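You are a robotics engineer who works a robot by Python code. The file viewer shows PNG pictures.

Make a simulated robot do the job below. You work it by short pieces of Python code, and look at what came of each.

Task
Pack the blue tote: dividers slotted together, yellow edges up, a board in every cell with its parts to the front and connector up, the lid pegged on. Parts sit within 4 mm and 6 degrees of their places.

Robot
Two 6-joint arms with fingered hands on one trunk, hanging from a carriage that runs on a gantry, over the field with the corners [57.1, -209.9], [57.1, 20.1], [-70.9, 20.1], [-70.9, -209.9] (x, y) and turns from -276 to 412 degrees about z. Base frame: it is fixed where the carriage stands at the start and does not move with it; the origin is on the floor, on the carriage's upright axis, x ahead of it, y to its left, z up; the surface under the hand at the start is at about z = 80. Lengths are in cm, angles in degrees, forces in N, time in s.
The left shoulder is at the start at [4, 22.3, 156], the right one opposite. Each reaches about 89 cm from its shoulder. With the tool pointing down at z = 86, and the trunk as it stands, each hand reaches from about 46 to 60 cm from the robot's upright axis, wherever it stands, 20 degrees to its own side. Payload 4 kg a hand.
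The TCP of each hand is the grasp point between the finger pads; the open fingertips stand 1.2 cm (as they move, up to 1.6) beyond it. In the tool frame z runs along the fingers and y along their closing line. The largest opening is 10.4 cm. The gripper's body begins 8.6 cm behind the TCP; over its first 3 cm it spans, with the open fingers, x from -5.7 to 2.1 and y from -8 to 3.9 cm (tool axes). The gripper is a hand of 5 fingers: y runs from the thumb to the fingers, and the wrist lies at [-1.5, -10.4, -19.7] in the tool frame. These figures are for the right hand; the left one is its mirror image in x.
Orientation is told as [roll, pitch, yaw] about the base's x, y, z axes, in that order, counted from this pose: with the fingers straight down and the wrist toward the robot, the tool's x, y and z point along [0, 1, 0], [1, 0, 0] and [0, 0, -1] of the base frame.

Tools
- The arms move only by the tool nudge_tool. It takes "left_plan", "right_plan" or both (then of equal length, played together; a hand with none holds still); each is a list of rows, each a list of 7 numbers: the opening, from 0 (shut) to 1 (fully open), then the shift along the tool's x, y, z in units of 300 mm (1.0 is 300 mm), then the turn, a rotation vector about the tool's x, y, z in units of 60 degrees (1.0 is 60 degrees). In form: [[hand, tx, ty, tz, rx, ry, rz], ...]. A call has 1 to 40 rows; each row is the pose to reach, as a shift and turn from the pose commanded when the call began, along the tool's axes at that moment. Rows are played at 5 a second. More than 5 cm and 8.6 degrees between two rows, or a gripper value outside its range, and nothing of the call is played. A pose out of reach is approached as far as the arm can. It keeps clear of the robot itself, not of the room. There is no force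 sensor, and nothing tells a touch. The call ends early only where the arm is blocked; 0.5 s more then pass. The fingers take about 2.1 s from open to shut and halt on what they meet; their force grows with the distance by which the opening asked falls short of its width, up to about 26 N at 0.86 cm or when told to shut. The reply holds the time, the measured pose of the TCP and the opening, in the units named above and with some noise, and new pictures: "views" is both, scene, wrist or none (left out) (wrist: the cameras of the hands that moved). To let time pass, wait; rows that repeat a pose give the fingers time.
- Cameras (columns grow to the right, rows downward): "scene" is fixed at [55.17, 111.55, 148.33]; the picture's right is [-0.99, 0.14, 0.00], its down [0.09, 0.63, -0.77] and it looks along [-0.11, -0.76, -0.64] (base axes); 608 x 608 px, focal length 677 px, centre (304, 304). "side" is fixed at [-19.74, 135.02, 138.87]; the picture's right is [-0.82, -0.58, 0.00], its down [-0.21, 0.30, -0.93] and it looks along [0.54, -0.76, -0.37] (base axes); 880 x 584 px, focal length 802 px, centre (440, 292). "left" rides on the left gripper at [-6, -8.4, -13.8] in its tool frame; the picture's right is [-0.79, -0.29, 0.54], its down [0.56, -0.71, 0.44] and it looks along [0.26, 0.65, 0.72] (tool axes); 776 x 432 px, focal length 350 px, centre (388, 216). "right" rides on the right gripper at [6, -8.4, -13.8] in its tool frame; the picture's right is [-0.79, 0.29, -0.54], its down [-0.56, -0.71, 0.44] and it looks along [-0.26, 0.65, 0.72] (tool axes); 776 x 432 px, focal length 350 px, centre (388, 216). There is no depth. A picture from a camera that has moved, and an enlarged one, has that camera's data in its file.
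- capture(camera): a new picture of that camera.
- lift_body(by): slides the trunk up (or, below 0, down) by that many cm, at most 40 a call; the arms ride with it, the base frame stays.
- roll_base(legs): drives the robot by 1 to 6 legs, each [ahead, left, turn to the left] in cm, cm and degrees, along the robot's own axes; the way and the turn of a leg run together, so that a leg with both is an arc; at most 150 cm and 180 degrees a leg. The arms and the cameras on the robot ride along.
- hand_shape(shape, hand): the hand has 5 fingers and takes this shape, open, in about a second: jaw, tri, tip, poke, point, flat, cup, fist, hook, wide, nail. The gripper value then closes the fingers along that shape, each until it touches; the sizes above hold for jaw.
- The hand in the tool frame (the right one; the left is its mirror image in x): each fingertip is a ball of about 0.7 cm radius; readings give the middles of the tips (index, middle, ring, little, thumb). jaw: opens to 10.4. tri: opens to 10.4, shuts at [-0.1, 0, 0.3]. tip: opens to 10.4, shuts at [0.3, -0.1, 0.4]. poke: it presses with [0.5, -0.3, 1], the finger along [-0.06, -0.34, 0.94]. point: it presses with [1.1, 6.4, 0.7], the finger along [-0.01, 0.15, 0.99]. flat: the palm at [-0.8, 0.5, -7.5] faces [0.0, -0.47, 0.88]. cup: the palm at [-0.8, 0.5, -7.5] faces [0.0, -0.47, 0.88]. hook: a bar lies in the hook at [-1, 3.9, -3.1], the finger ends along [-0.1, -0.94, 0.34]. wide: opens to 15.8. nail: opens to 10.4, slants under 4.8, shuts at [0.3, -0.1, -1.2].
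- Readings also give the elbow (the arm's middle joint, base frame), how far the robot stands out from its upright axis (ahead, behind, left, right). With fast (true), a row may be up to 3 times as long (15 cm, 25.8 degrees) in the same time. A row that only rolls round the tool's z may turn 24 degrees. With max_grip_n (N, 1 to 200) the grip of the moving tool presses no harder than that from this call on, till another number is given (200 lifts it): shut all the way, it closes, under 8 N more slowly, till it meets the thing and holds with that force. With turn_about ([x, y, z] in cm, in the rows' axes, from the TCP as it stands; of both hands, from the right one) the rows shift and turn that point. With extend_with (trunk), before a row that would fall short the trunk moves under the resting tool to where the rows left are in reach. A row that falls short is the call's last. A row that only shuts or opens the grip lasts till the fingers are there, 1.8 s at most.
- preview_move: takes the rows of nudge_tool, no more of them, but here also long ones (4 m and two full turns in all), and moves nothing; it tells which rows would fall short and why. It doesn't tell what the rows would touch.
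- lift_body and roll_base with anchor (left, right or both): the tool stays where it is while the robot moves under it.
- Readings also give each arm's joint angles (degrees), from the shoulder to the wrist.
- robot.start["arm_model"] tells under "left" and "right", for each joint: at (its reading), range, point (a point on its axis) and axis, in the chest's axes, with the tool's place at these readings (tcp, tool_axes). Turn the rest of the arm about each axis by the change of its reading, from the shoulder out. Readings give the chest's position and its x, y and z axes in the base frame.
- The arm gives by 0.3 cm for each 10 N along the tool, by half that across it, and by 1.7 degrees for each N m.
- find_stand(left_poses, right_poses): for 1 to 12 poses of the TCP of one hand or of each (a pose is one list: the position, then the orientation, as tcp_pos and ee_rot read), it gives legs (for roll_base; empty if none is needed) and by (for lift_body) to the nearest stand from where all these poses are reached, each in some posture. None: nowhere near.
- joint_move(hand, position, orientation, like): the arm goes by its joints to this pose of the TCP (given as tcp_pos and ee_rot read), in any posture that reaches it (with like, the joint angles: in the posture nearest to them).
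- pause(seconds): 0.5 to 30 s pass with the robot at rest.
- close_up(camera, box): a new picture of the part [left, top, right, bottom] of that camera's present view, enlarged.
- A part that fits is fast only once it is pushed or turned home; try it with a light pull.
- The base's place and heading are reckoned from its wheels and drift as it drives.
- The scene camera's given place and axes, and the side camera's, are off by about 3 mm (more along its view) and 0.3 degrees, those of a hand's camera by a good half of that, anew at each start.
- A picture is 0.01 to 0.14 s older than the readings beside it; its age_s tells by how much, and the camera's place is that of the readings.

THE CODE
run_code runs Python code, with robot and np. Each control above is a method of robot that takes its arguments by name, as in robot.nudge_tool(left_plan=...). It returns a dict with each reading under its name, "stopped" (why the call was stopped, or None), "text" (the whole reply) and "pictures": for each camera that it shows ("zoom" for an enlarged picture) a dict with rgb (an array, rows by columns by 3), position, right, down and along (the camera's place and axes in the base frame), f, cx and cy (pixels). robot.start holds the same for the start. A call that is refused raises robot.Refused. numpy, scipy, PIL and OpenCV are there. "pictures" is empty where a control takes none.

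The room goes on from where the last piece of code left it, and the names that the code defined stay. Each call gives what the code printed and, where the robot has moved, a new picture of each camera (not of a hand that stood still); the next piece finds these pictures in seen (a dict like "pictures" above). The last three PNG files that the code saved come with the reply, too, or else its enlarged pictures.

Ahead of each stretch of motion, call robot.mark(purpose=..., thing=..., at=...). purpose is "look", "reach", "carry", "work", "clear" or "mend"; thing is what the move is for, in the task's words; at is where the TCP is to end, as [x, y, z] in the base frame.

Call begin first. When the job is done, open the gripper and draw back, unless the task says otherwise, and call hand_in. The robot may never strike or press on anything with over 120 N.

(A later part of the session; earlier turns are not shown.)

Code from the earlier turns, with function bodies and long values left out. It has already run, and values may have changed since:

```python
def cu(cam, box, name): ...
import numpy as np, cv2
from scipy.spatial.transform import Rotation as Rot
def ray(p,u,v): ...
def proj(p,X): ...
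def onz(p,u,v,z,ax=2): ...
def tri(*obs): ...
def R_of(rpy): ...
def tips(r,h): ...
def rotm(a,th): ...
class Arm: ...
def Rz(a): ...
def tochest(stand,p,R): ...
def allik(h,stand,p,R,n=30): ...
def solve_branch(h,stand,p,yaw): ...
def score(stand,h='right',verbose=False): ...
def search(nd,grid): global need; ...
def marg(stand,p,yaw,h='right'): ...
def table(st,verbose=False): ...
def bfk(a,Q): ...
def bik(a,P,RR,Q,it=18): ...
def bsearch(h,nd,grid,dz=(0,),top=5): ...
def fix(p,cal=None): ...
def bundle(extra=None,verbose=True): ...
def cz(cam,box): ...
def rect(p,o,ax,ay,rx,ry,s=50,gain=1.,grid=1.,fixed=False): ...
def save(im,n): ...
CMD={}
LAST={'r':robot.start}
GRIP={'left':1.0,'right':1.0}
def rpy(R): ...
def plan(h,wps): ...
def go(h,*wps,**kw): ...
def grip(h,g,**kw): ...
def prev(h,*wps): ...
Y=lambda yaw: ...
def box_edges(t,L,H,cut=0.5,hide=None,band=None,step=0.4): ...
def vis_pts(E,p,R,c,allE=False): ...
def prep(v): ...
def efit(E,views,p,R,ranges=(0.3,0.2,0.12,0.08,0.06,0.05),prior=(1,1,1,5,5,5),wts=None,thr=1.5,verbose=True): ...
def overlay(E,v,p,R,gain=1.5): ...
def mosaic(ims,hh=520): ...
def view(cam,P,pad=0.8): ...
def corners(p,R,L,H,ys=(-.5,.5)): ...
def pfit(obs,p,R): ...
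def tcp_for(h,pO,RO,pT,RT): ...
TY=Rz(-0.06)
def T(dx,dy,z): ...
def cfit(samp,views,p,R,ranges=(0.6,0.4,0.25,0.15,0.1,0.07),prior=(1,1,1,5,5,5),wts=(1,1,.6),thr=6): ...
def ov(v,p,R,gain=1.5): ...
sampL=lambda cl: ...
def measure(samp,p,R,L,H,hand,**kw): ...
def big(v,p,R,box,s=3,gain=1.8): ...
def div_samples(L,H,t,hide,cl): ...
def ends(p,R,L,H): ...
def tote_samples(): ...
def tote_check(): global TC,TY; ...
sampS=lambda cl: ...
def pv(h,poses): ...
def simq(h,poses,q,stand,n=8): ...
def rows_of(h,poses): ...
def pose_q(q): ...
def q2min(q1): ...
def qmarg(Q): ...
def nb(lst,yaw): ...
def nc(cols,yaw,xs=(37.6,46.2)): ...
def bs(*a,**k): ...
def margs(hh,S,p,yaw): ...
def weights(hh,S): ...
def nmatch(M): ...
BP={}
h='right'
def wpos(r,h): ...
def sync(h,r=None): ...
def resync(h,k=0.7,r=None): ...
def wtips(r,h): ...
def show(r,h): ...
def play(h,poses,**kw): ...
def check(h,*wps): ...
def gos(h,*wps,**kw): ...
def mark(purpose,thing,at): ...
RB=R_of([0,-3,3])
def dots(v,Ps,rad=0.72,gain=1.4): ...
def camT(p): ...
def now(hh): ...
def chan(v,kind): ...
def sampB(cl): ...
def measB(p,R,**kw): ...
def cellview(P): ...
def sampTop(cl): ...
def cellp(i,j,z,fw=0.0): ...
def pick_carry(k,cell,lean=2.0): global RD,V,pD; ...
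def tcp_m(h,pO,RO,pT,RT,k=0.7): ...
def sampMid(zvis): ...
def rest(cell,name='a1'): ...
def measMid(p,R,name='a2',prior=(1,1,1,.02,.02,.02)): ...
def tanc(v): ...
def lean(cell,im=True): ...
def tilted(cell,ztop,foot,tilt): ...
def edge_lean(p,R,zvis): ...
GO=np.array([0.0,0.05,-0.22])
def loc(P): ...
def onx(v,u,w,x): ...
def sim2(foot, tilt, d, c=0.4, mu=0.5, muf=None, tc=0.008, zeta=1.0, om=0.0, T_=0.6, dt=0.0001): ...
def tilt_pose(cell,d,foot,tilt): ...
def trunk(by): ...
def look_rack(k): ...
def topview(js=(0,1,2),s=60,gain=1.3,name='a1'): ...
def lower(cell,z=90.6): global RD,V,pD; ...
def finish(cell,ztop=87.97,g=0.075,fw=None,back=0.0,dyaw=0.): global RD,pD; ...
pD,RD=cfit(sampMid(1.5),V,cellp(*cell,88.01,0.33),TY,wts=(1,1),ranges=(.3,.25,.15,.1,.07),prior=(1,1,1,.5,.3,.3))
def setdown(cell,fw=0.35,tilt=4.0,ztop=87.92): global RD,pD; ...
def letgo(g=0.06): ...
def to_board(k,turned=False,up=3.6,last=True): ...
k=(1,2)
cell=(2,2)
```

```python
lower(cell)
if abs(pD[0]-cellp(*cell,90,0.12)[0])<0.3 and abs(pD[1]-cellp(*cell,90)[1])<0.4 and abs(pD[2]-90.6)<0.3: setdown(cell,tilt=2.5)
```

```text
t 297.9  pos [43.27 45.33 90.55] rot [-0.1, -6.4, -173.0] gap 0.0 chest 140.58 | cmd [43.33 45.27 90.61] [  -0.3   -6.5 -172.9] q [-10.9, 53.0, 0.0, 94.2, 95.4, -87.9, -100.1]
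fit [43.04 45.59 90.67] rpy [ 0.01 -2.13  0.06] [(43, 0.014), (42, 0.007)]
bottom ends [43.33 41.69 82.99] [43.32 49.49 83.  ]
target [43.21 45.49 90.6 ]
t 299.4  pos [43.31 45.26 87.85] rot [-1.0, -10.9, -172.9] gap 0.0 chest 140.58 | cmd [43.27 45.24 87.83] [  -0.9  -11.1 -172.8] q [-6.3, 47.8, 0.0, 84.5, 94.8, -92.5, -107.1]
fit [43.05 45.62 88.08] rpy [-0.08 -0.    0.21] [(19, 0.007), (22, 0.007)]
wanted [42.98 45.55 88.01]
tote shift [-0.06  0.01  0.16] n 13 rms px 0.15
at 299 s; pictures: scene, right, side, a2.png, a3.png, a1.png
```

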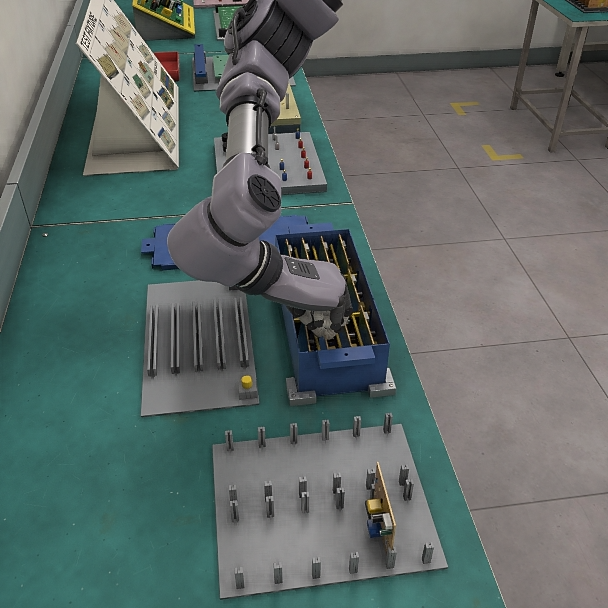

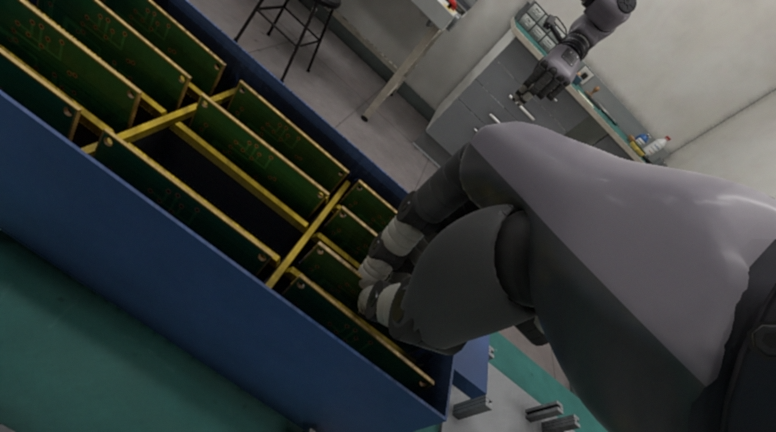

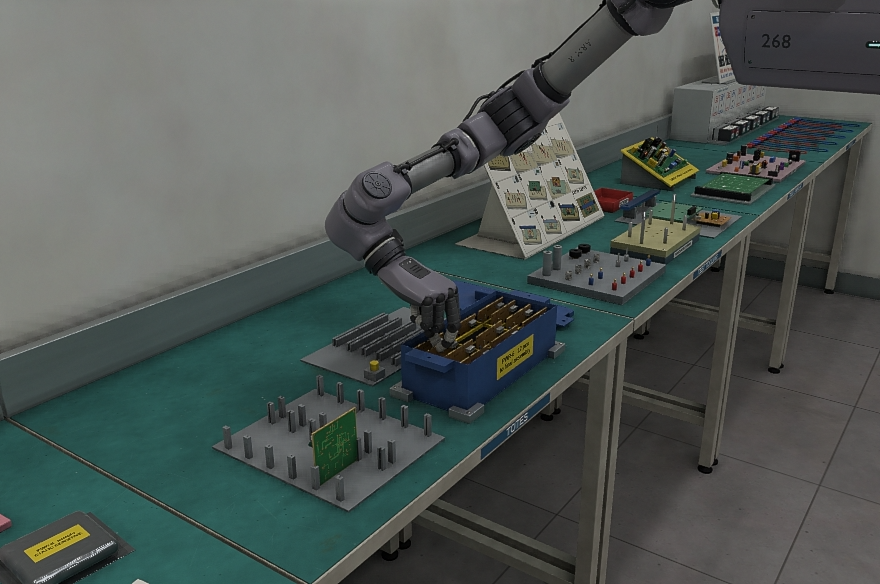

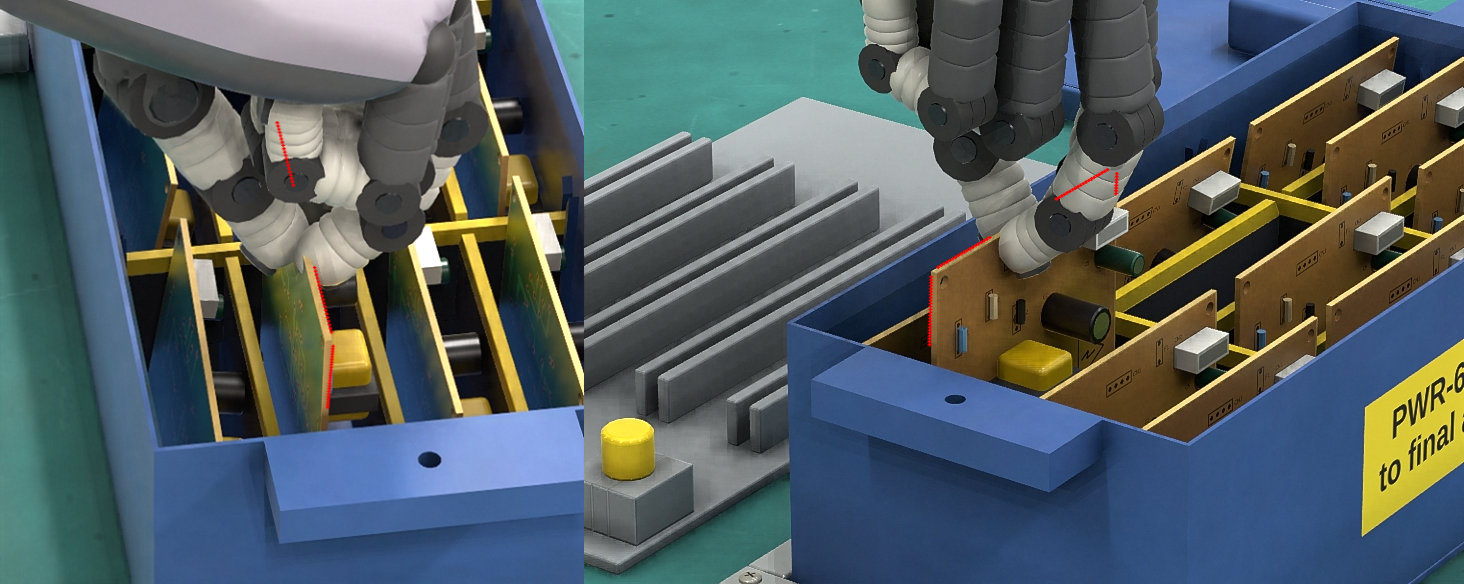

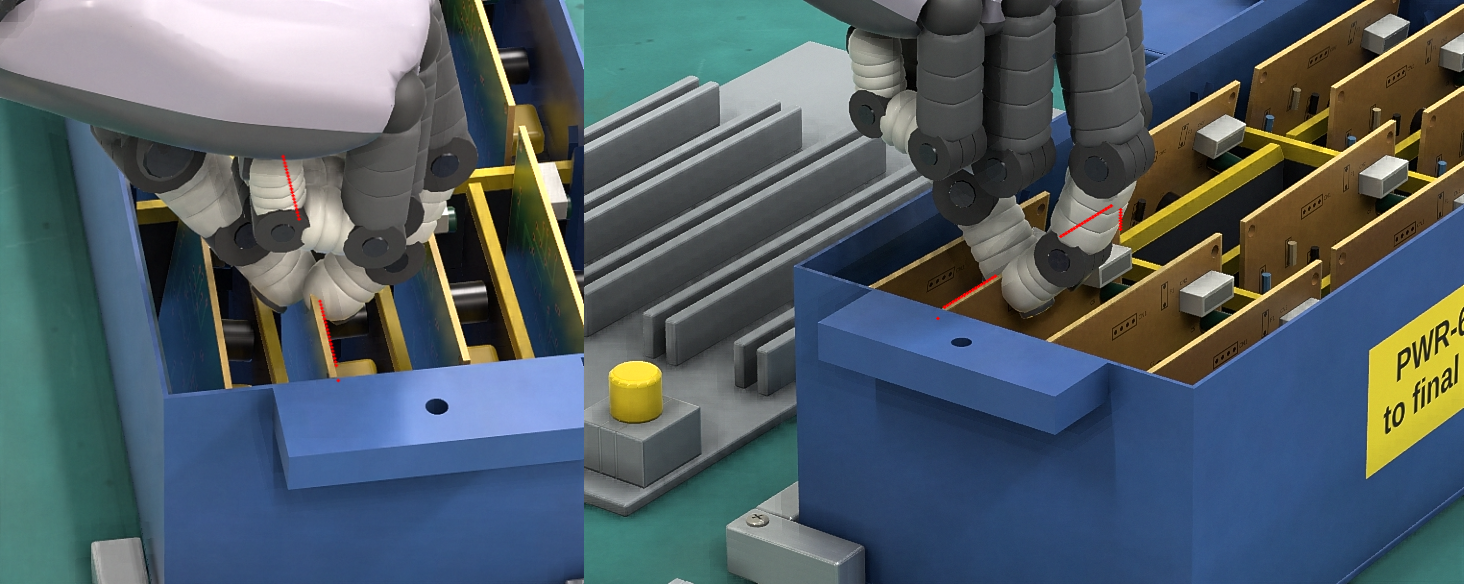

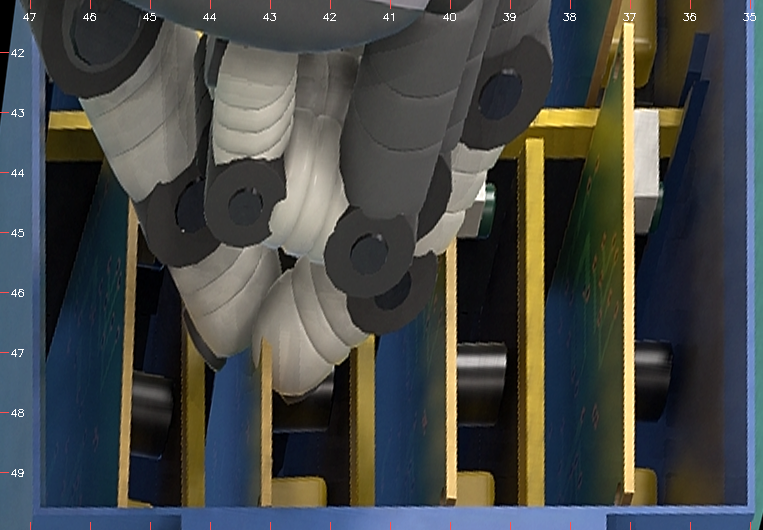

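```python
p,R=CMD[h];mark('clear','board',p+[0,0,3.6])
play(h,[(p+[0,0,-0.15],R,0.0),(p+[0,0,-0.2],R,0.055)])
k=(1,4);r=to_board(k,turned=True)
look_rack(k);lean((2,2));lean((3,2));_=topview((2,),name='a2')
```

```text
t 300.9  pos [43.15 45.43 87.64] rot [-1.0, -10.8, -172.9] gap 0.45 chest 140.58 | cmd [43.27 45.24 87.63] [  -0.9  -11.1 -172.8] q [-6.0, 47.2, 0.0, 84.0, 94.2, -92.7, -107.4]
t 307.6  pos [40.74 71.99 89.49] rot [0.1, -3.0, 2.8] gap 1.45 chest 140.58 | cmd [40.79 71.78 89.64] [ 0. -3.  3.] q [27.9, 1.0, 0.0, 55.2, -39.3, -80.8, 90.1]
[[41.96 72.76 89.25]
 [42.2  71.14 89.13]
 [39.29 71.89 89.11]] [40.79 71.73 88.16]
(2, 2) {'top': -0.37, 'y': 0.08, 'yaw': -0.19, 'lean_edge': -5.56, 'lean_corner': 8.9, 'lean_from_top': -0.25}
(3, 2) {'top': -0.9, 'y': 0.12, 'yaw': -2.15, 'lean_edge': 2.82, 'lean_corner': 4.94, 'lean_from_top': 7.7}
at 308 s; pictures: scene, right, side, a1.png, a2.png
```

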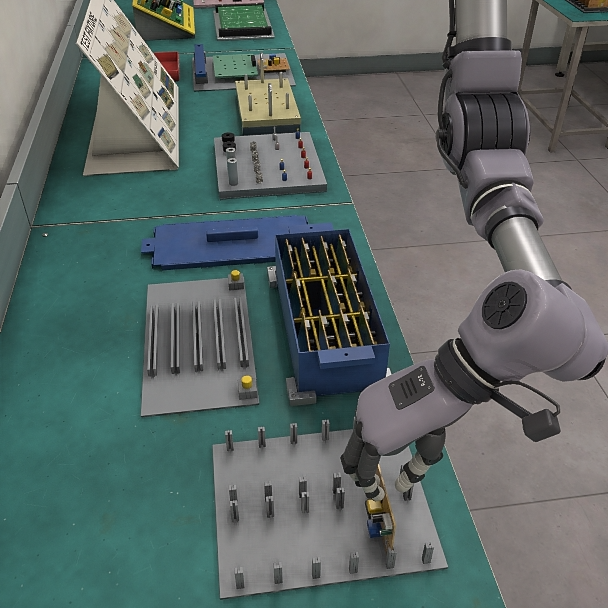

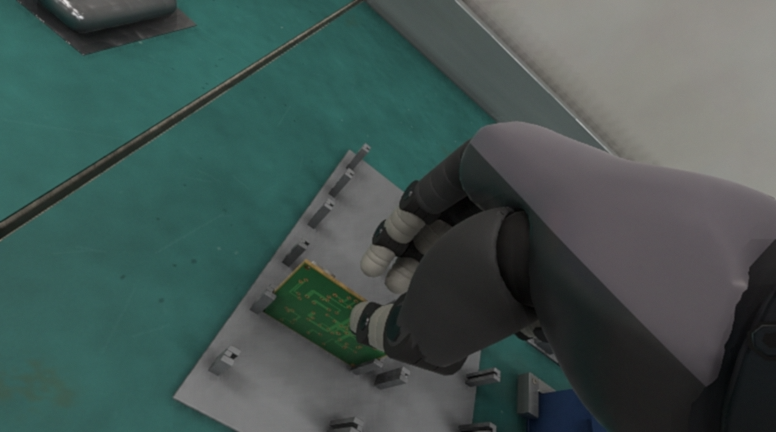

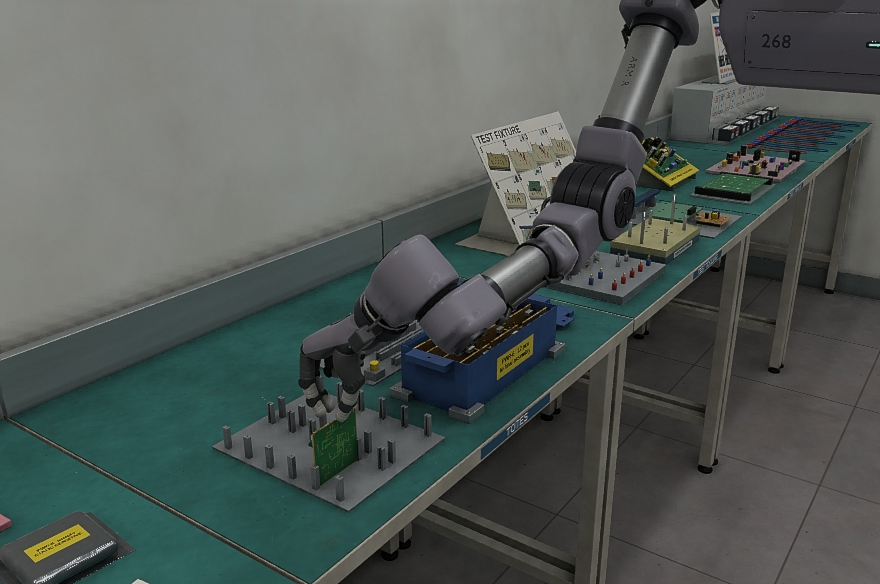

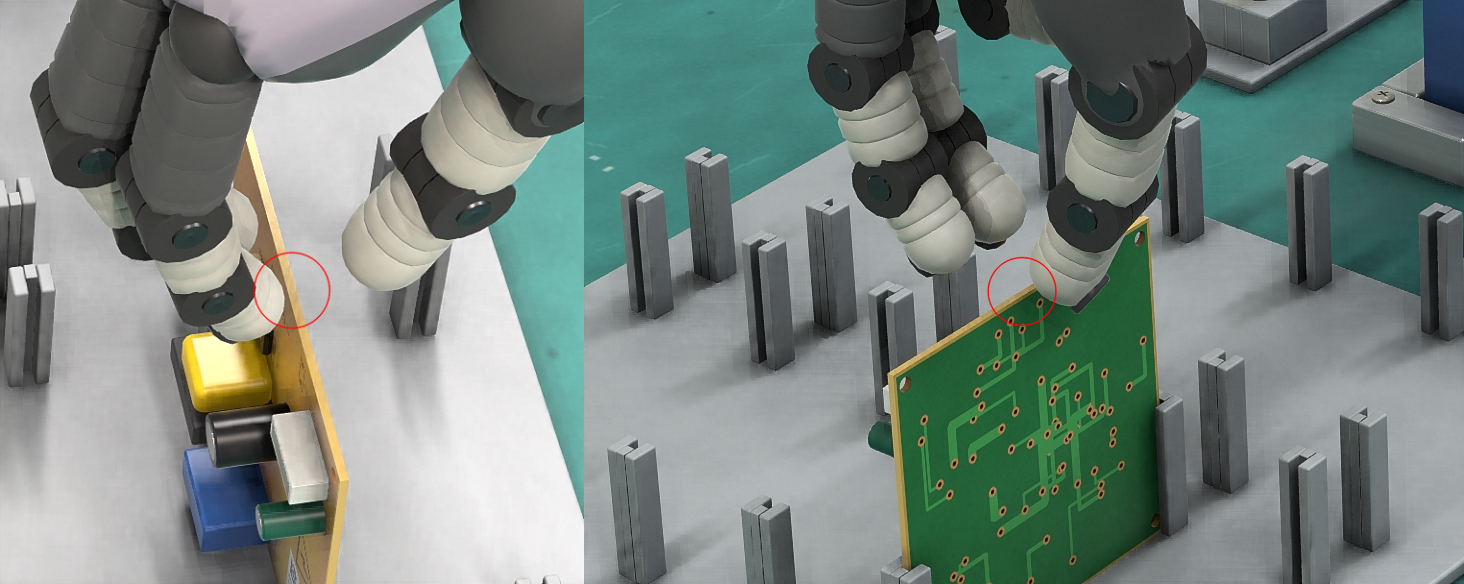

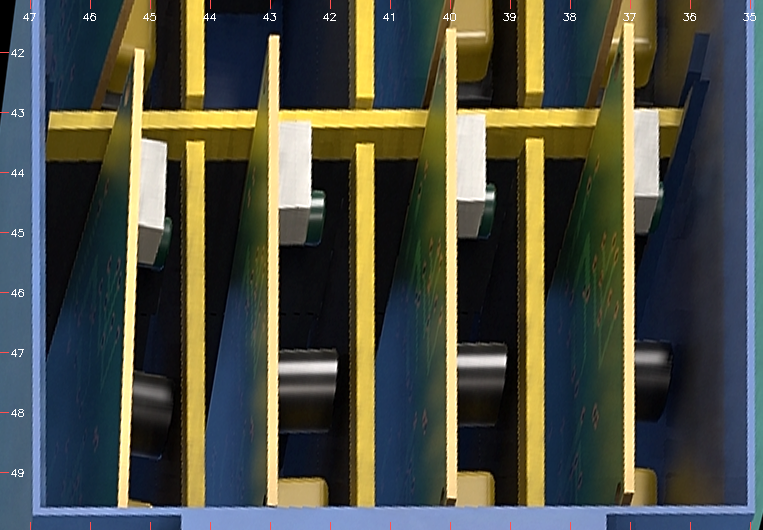

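```python
cell=(2,1);P=BP[k]
resync(h,0.6);go(h,dict(p=P+GO,R=RB,v=1.0));grip(h,0.0);resync(h,0.5)
RO=Rot.from_euler('y',4.0,degrees=True).as_matrix()@Rz(180-2)
pT=cellp(*cell,96.7,0.05);mark('carry','board',cellp(*cell,88.1))
w=tcp_for(h,P,RO,pT,TY);p=CMD[h][0]
gos(h,dict(p=p+[0,0,3.6],v=1.3))
r=trunk(6.2);p=CMD[h][0]
gos(h,dict(p=(p+w['p'])/2+[0,0,0.3],R=R_of([0,-4,93]),v=4,r=5),dict(w,v=4))
pD,RD,V=measB(pT,TY,ranges=(.7,.5,.35,.25,.15,.1,.07));print('target',pT)
```

```text
t 308.7  pos [40.9  71.76 88.22] rot [0.2, -2.9, 3.0] gap 1.45 chest 140.58 | cmd [40.79 71.78 87.94] [-0. -3.  3.] q [27.9, 1.1, 0.0, 52.3, -39.5, -78.5, 91.9]
t 309.8  pos [40.9  71.76 88.24] rot [0.2, -2.9, 3.0] gap 0.0 chest 140.58 | cmd [40.79 71.78 87.94] [-0. -3.  3.] q [27.9, 1.1, 0.0, 52.3, -39.5, -78.5, 91.8]
t 311.2  pos [40.68 71.57 91.57] rot [0.2, -2.8, 3.0] gap 0.0 chest 140.58 | cmd [40.85 71.77 91.69] [ 0.1 -3.   3. ] q [27.2, 0.9, 0.0, 60.2, -39.0, -84.1, 87.3]
t 312.5  pos [40.68 71.58 97.78] rot [0.2, -2.7, 3.0] gap 0.0 chest 146.6 | cmd [40.85 71.77 97.89] [ 0.1 -3.   3. ] q [27.3, 0.9, 0.0, 60.1, -39.0, -84.2, 87.3]
t 318.1  pos [43.1  36.65 96.56] rot [-0.3, -7.1, -175.1] gap 0.0 chest 146.6 | cmd [43.24 36.69 96.63] [  -0.2   -7.  -174.9] q [-37.4, 72.9, 0.0, 103.6, 115.3, -61.9, -109.2]
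fit [43.42 36.78 96.57] rpy [0.51 0.89 0.59] [(60, 0.018), (88, 0.006)]
bottom ends [43.33 32.94 88.86] [43.25 40.74 88.93]
target [43.29 36.73 96.7 ]
at 318 s; pictures: scene, right, left, side, a1.png
```

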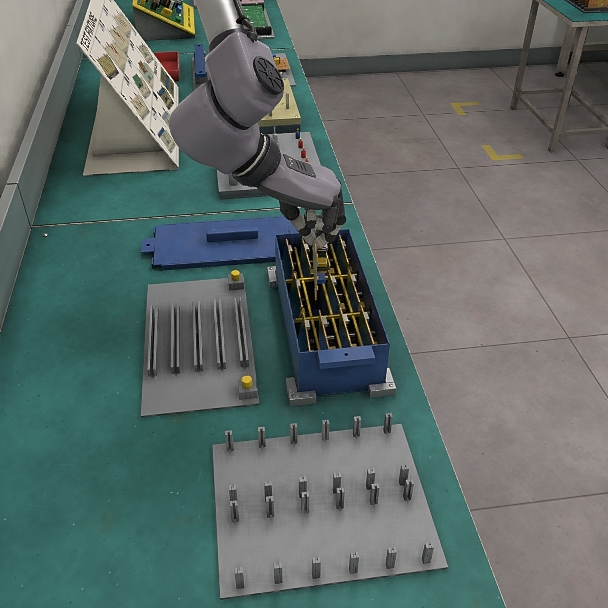

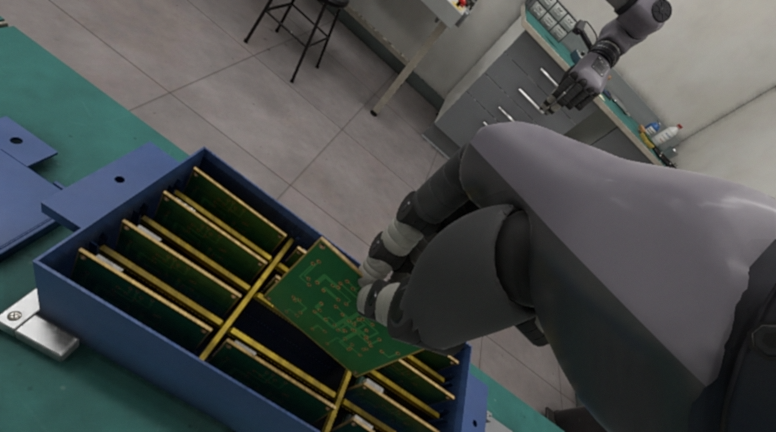

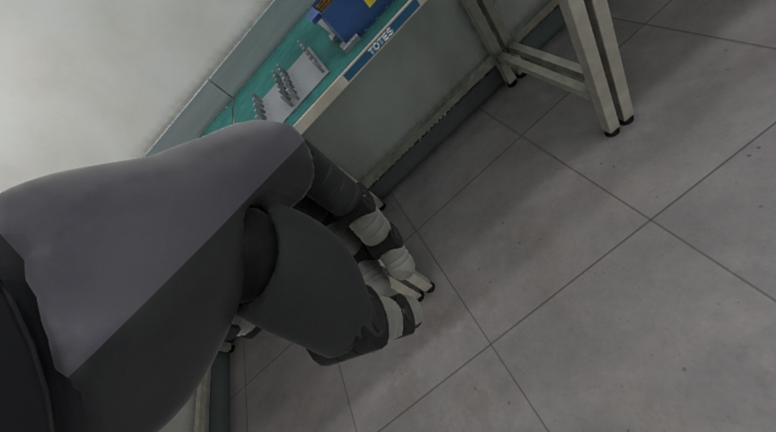

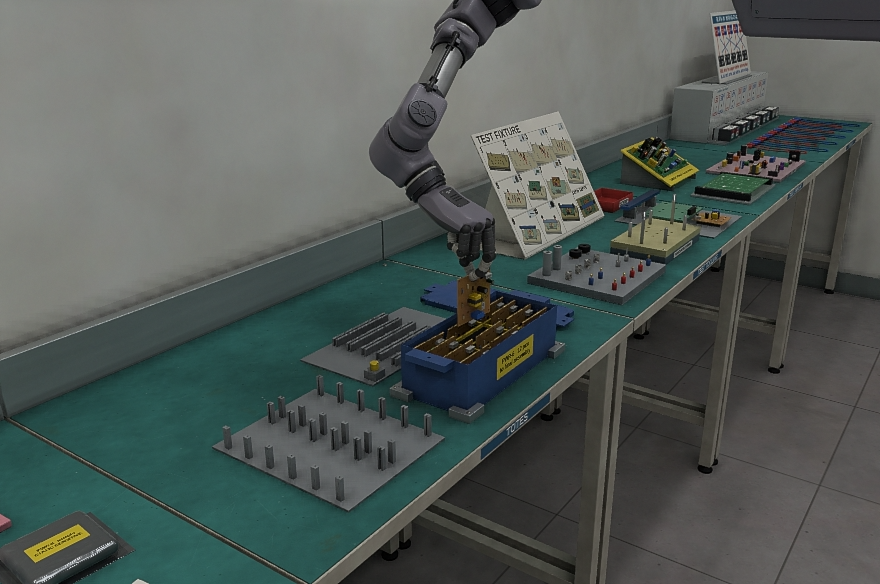

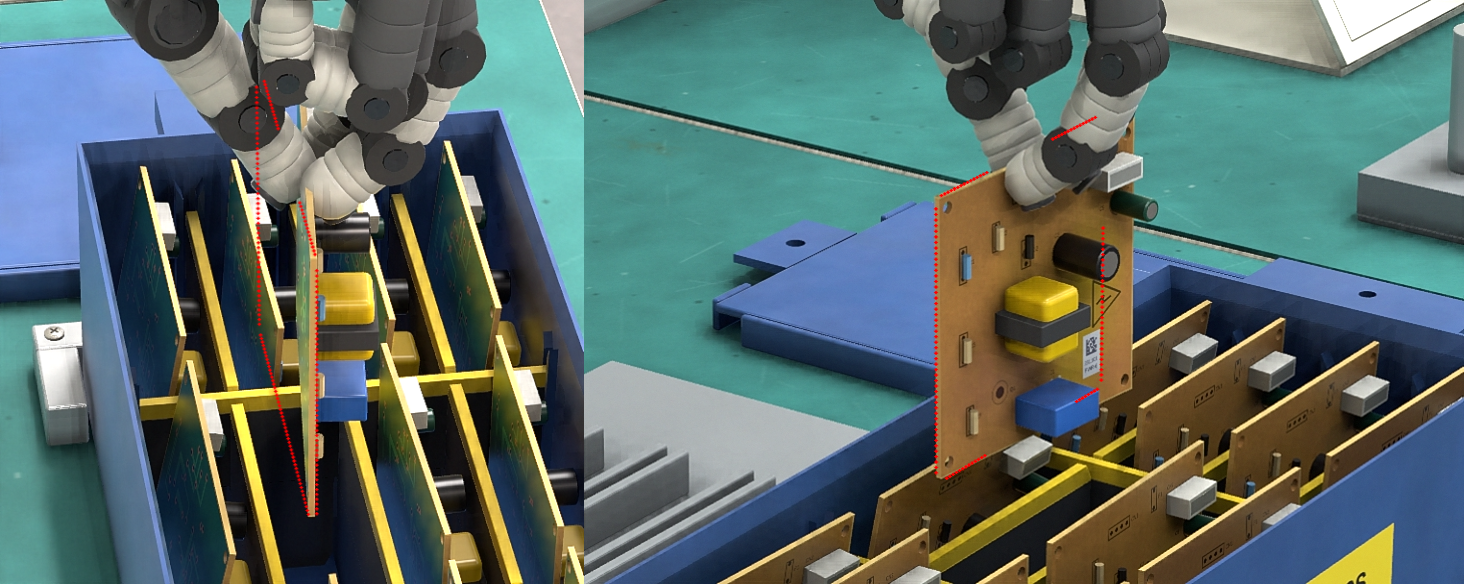

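```python
pD,RD,V=measB(np.array([42.95,36.8,96.57]),Rz(-6.5),ranges=(.5,.35,.25,.15,.1,.07));print(wtips(LAST['r'],h)[[0,1,4]])
```

```text
fit [42.92 36.84 96.68] rpy [-0.27  0.47 -6.56] [(116, 0.021), (112, 0.005)]
bottom ends [42.4  32.94 89.02] [43.3  40.69 88.98]
[[42.58 35.97 96.38]
 [42.66 37.57 96.27]
 [43.56 36.71 96.27]]
at 318 s; pictures: a1.png
```

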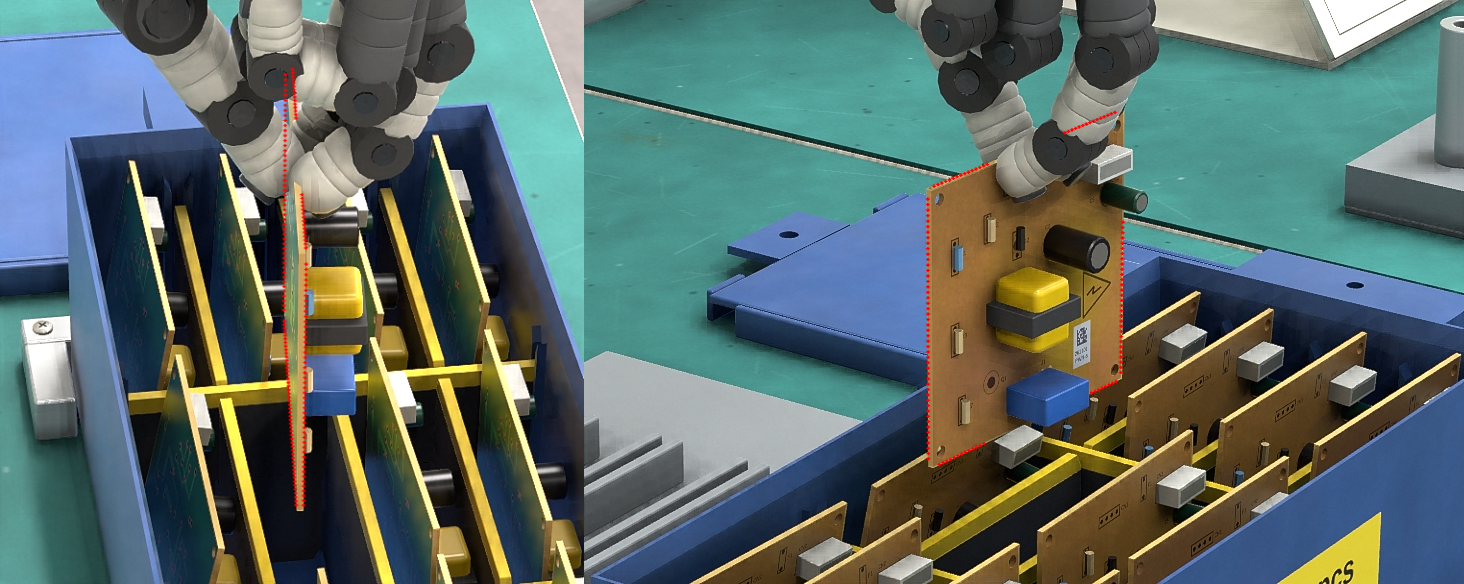

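```python
lower(cell)
```

```text
t 319.9  pos [43.31 36.45 90.3 ] rot [-0.1, -6.4, -168.2] gap 0.0 chest 146.6 | cmd [43.47 36.58 90.5 ] [  -0.3   -6.5 -168.2] q [-22.5, 51.5, 0.0, 92.5, 93.6, -82.7, -113.1]
fit [43.14 36.81 90.51] rpy [-0.03 -0.02 -0.46] [(44, 0.018), (42, 0.008)]
bottom ends [43.11 32.91 82.83] [43.18 40.71 82.83]
target [43.22 36.73 90.6 ]
at 320 s; pictures: scene, right, side, a2.png
```

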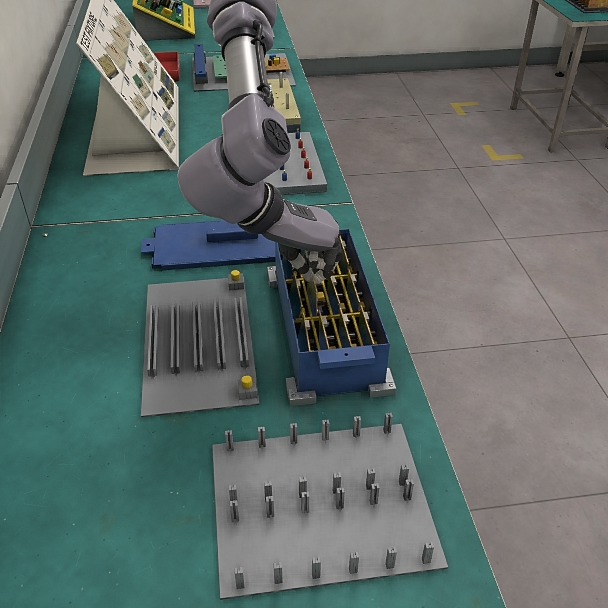

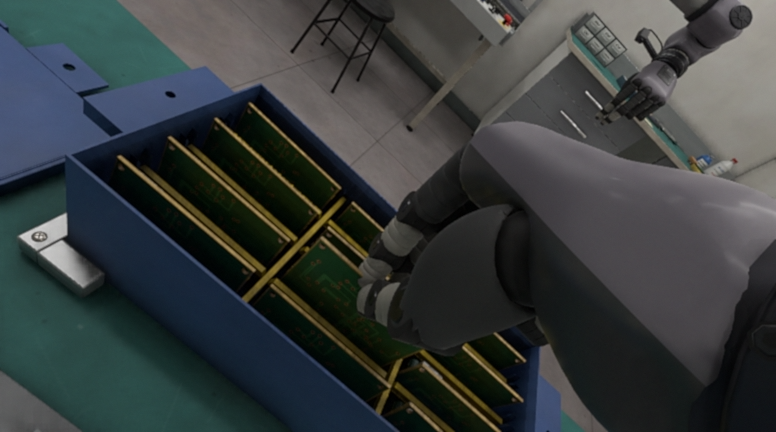

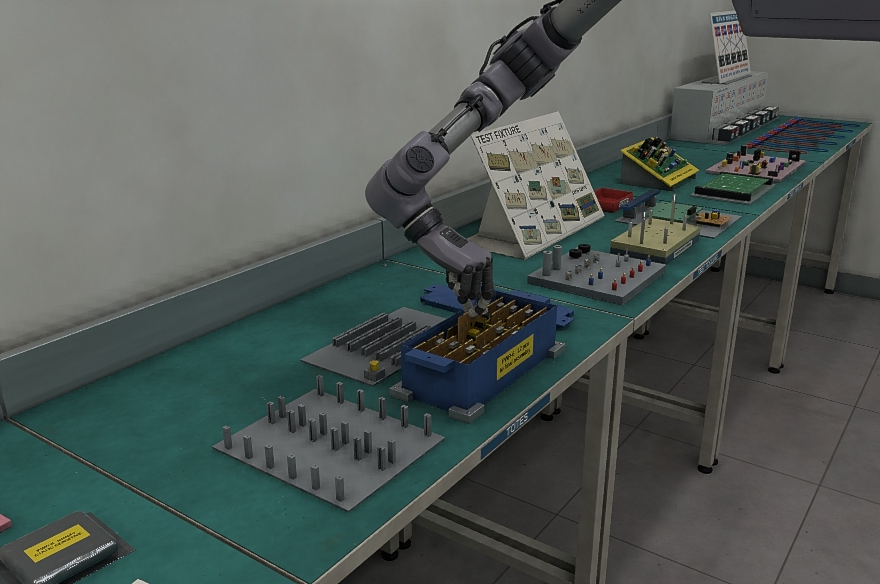

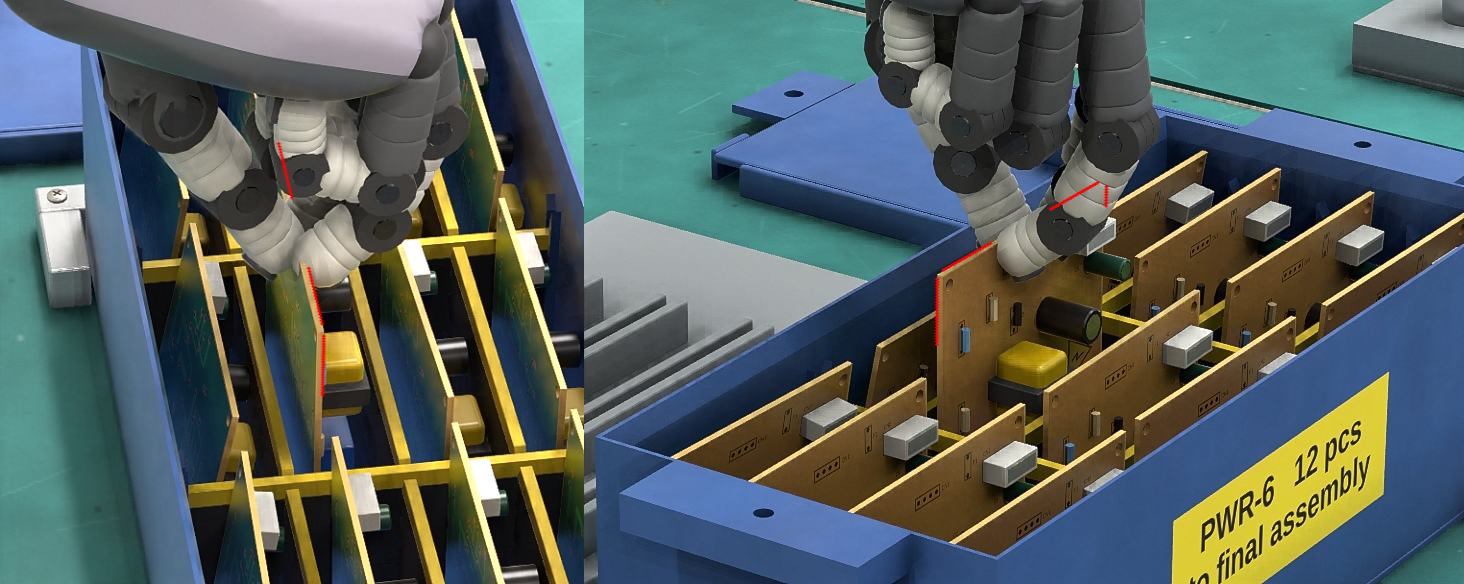

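```python
setdown(cell,tilt=3.0,ztop=87.85)
```

```text
t 321.4  pos [43.25 36.57 87.94] rot [-1.0, -9.3, -167.6] gap 0.0 chest 146.61 | cmd [43.32 36.5  87.83] [  -1.    -9.4 -167.5] q [-17.7, 46.2, 0.0, 84.2, 91.2, -87.4, -119.2]
fit [43.02 36.76 88.05] rpy [-0.08 -0.01  0.03] [(36, 0.011), (33, 0.012)]
wanted [42.99 36.73 88.01]
tote shift [-0.06  0.01  0.16] n 11 rms px 0.14
at 321 s; pictures: scene, right, side, a3.png, a1.png
```

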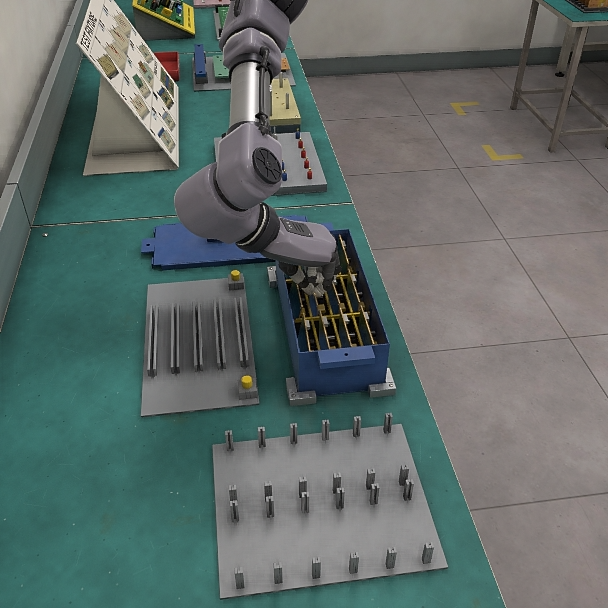

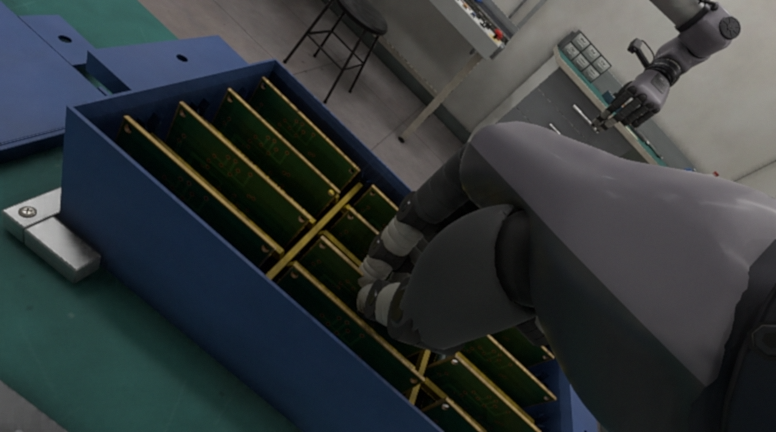

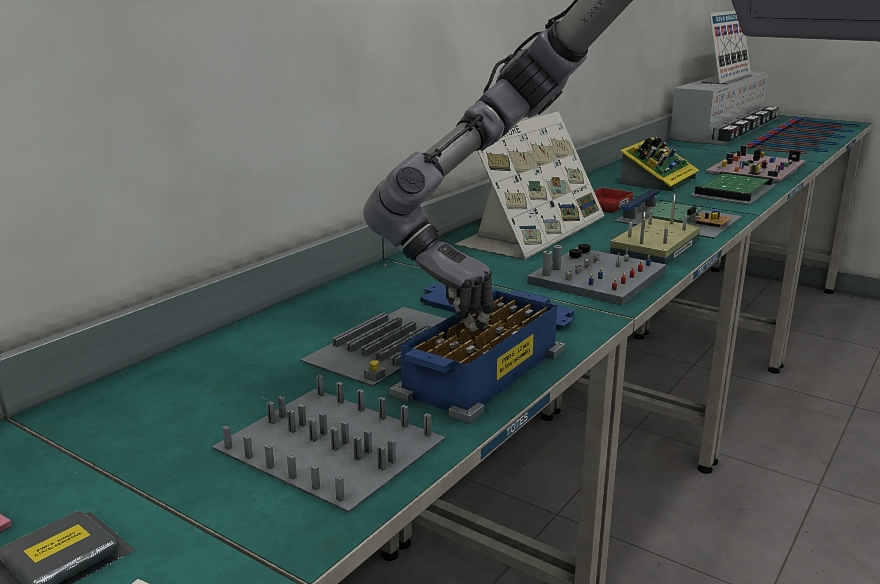

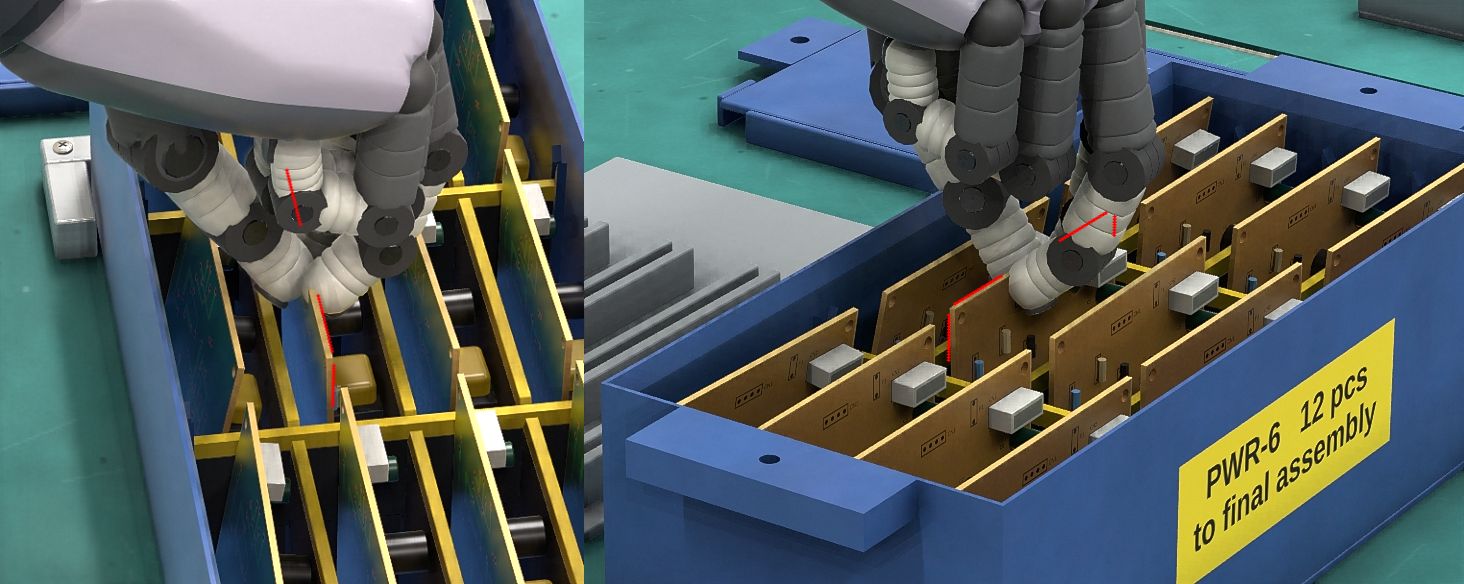

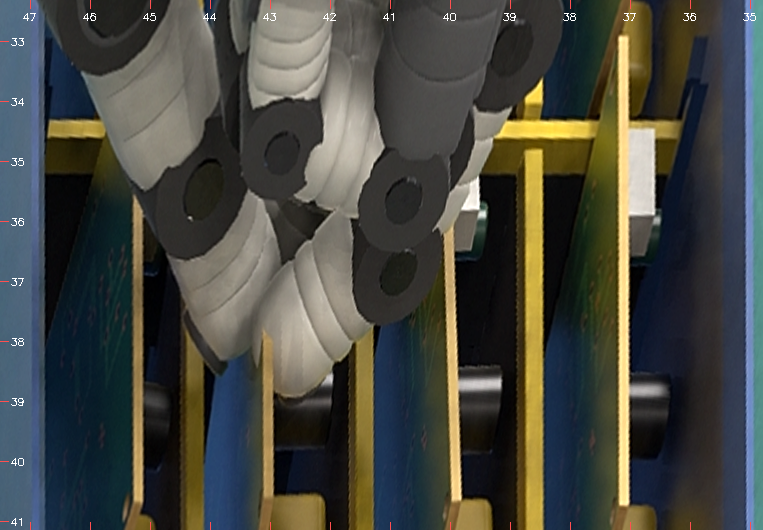

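```python
S=np.array([[-1.04,17.59,87.6,146.6]])
print([[float(margs('right',S,cellp(3,j,89),yw)[0].round()) for yw in(80,90,100)] for j in range(3)])
p,R=CMD[h];mark('clear','board',p+[0,0,3.6])
play(h,[(p+[0,0,-0.08],R,0.0),(p+[0,0,-0.12],R,0.055)])
p,R=CMD[h];mark('mend','board',[45.4,45.65,89])
gos(h,dict(p=p+[-0.05,0,1.0],v=0.45,r=0.15),dict(p=p+[0,0,3.8],v=1.8,r=1.0),dict(p=[45.4,45.65,92.0],R=R_of([0,0,90]),g=0.45,v=4))
r=robot.hand_shape(shape='tip',hand=h);GRIP[h]=1.0;show(r,h);print(r['right_fingertips'])
for c in[(2,1),(3,2)]: lean(c)
_=topview((1,2))
```

```text
[[-15.0, -30.0, -28.0], [-7.0, -13.0, -7.0], [12.0, 10.0, 10.0]]
t 322.6  pos [43.11 36.45 87.62] rot [-0.9, -9.5, -167.8] gap 0.38 chest 146.59 | cmd [43.32 36.5  87.71] [  -1.    -9.4 -167.5] q [-17.3, 45.6, 0.0, 83.7, 90.6, -87.6, -119.4]
t 326.8  pos [45.23 45.49 91.94] rot [-0.1, -0.1, 89.8] gap 4.66 chest 146.6 | cmd [45.4  45.65 92.  ] [ 0.  0. 90.] q [-38.6, 43.2, 0.0, 108.9, 21.7, -30.4, 21.6]
t 327.7  pos [45.34 45.59 92.01] rot [-0.1, -0.2, 89.9] gap 9.33 chest 146.6 | cmd [45.4  45.65 92.  ] [ 0.  0. 90.] q [-38.7, 43.3, 0.0, 108.8, 21.8, -30.2, 21.5]
[[1.06, 5.69, 0.31], [-0.98, -0.32, -4.4], [-2.6, -0.72, -5.55], [-4.2, -0.9, -6.19], [-0.01, -5.78, 0.18]]
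(2, 1) {'top': -0.43, 'y': -0.18, 'yaw': -0.99, 'lean_edge': -9.43, 'lean_corner': 11.92, 'lean_from_top': 0.6}
(3, 2) {'top': -0.91, 'y': 0.12, 'yaw': -2.13, 'lean_edge': -0.88, 'lean_corner': 10.38, 'lean_from_top': 7.73}
at 332 s; pictures: scene, right, side, a1.png
```

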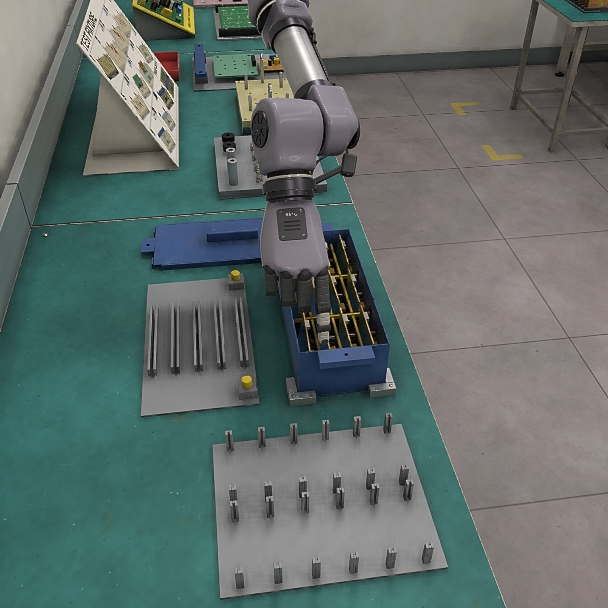

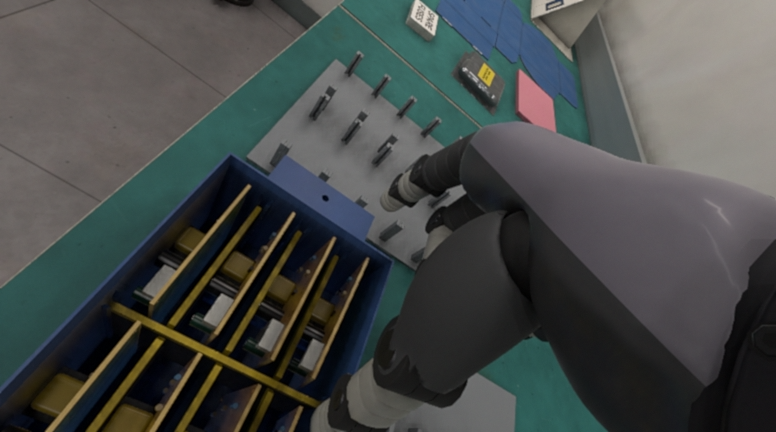

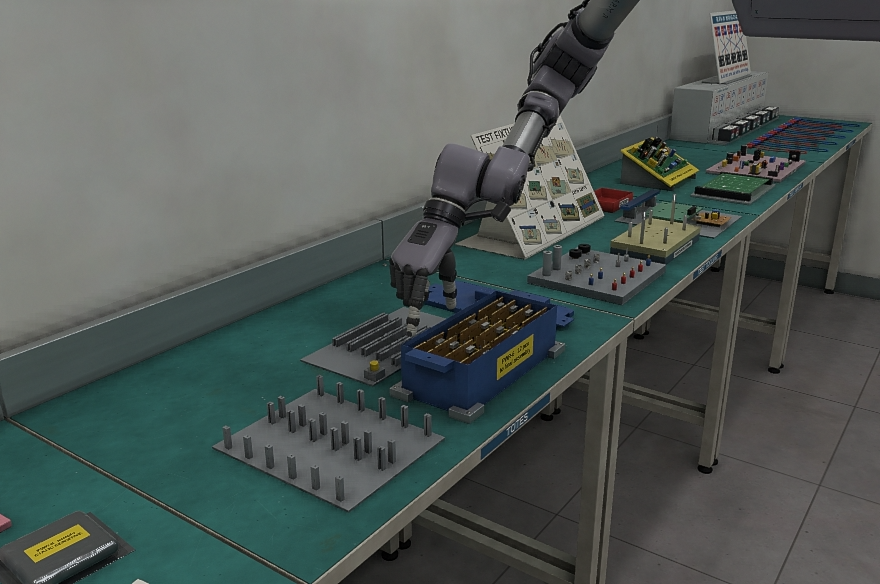

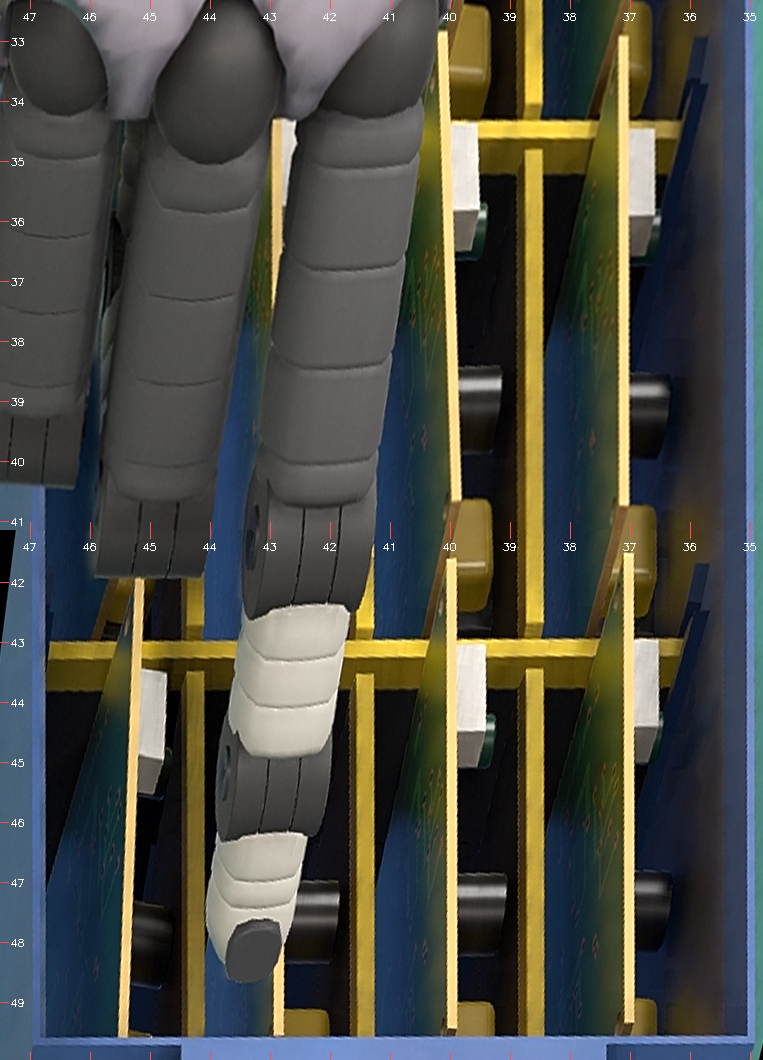

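```python
def two_tip(Pt,Pi,Lt,Li):
    a=np.array(Li)-Lt;a/=np.linalg.norm(a);z=np.array([0,0,1.])-a*a[2];z/=np.linalg.norm(z);A=np.c_[a,z,np.cross(a,z)]
    b=np.array(Pi)-Pt;b/=np.linalg.norm(b);w=np.array([0,0,-1.])+b*b[2];w/=np.linalg.norm(w);B=np.c_[b,w,np.cross(b,w)]
    R=B@A.T;return dict(p=(np.array(Pt)+Pi)/2-R@((np.array(Lt)+Li)/2),R=R)
def edge(cell,top,yaw,y,z,yc=0.):
    P=cellp(*cell,z);return P+[top-np.tan(np.radians(yaw))*y,yc+y,0]
Lt,Li=np.array([0,-1.25,0.27]),np.array([0.63,1.25,0.4])
cell=(3,2)
w=two_tip(edge(cell,-0.91,-2.1,1.1,89.3),edge(cell,-0.91,-2.1,3.6,89.3),Lt,Li);print(w['p'],rpy(w['R']))
gos(h,dict(p=w['p']+[0,0,0.8],R=w['R'],g=0.11,v=2,r=0.3),dict(p=w['p'],v=0.6))
r=LAST['r'];print(r['right_fingertips']);W=wtips(r,h)[[4,0]];print(W)
V=[view(c,W,2.2) for c in('scene','side')]; save(mosaic([dots(v,W) for v in V],584),'a1')
```

```text
[45.7  47.81 89.63] [ 0.71 -2.8  73.74]
t 336.7  pos [45.43 47.84 89.63] rot [0.7, -2.9, 73.7] gap 1.3 chest 146.6 | cmd [45.7  47.81 89.63] [ 0.7 -2.8 73.7] q [-31.6, 31.6, 0.0, 102.4, 5.2, -33.1, 36.4]
[[0.68, 1.01, 0.32], [-0.95, -0.39, -4.68], [-2.59, -0.77, -5.51], [-4.18, -1.02, -6.21], [-0.04, -1.28, 0.22]]
[[45.11 46.61 89.35]
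 [45.06 49.02 89.37]]
at 337 s; pictures: scene, right, side, a1.png
```

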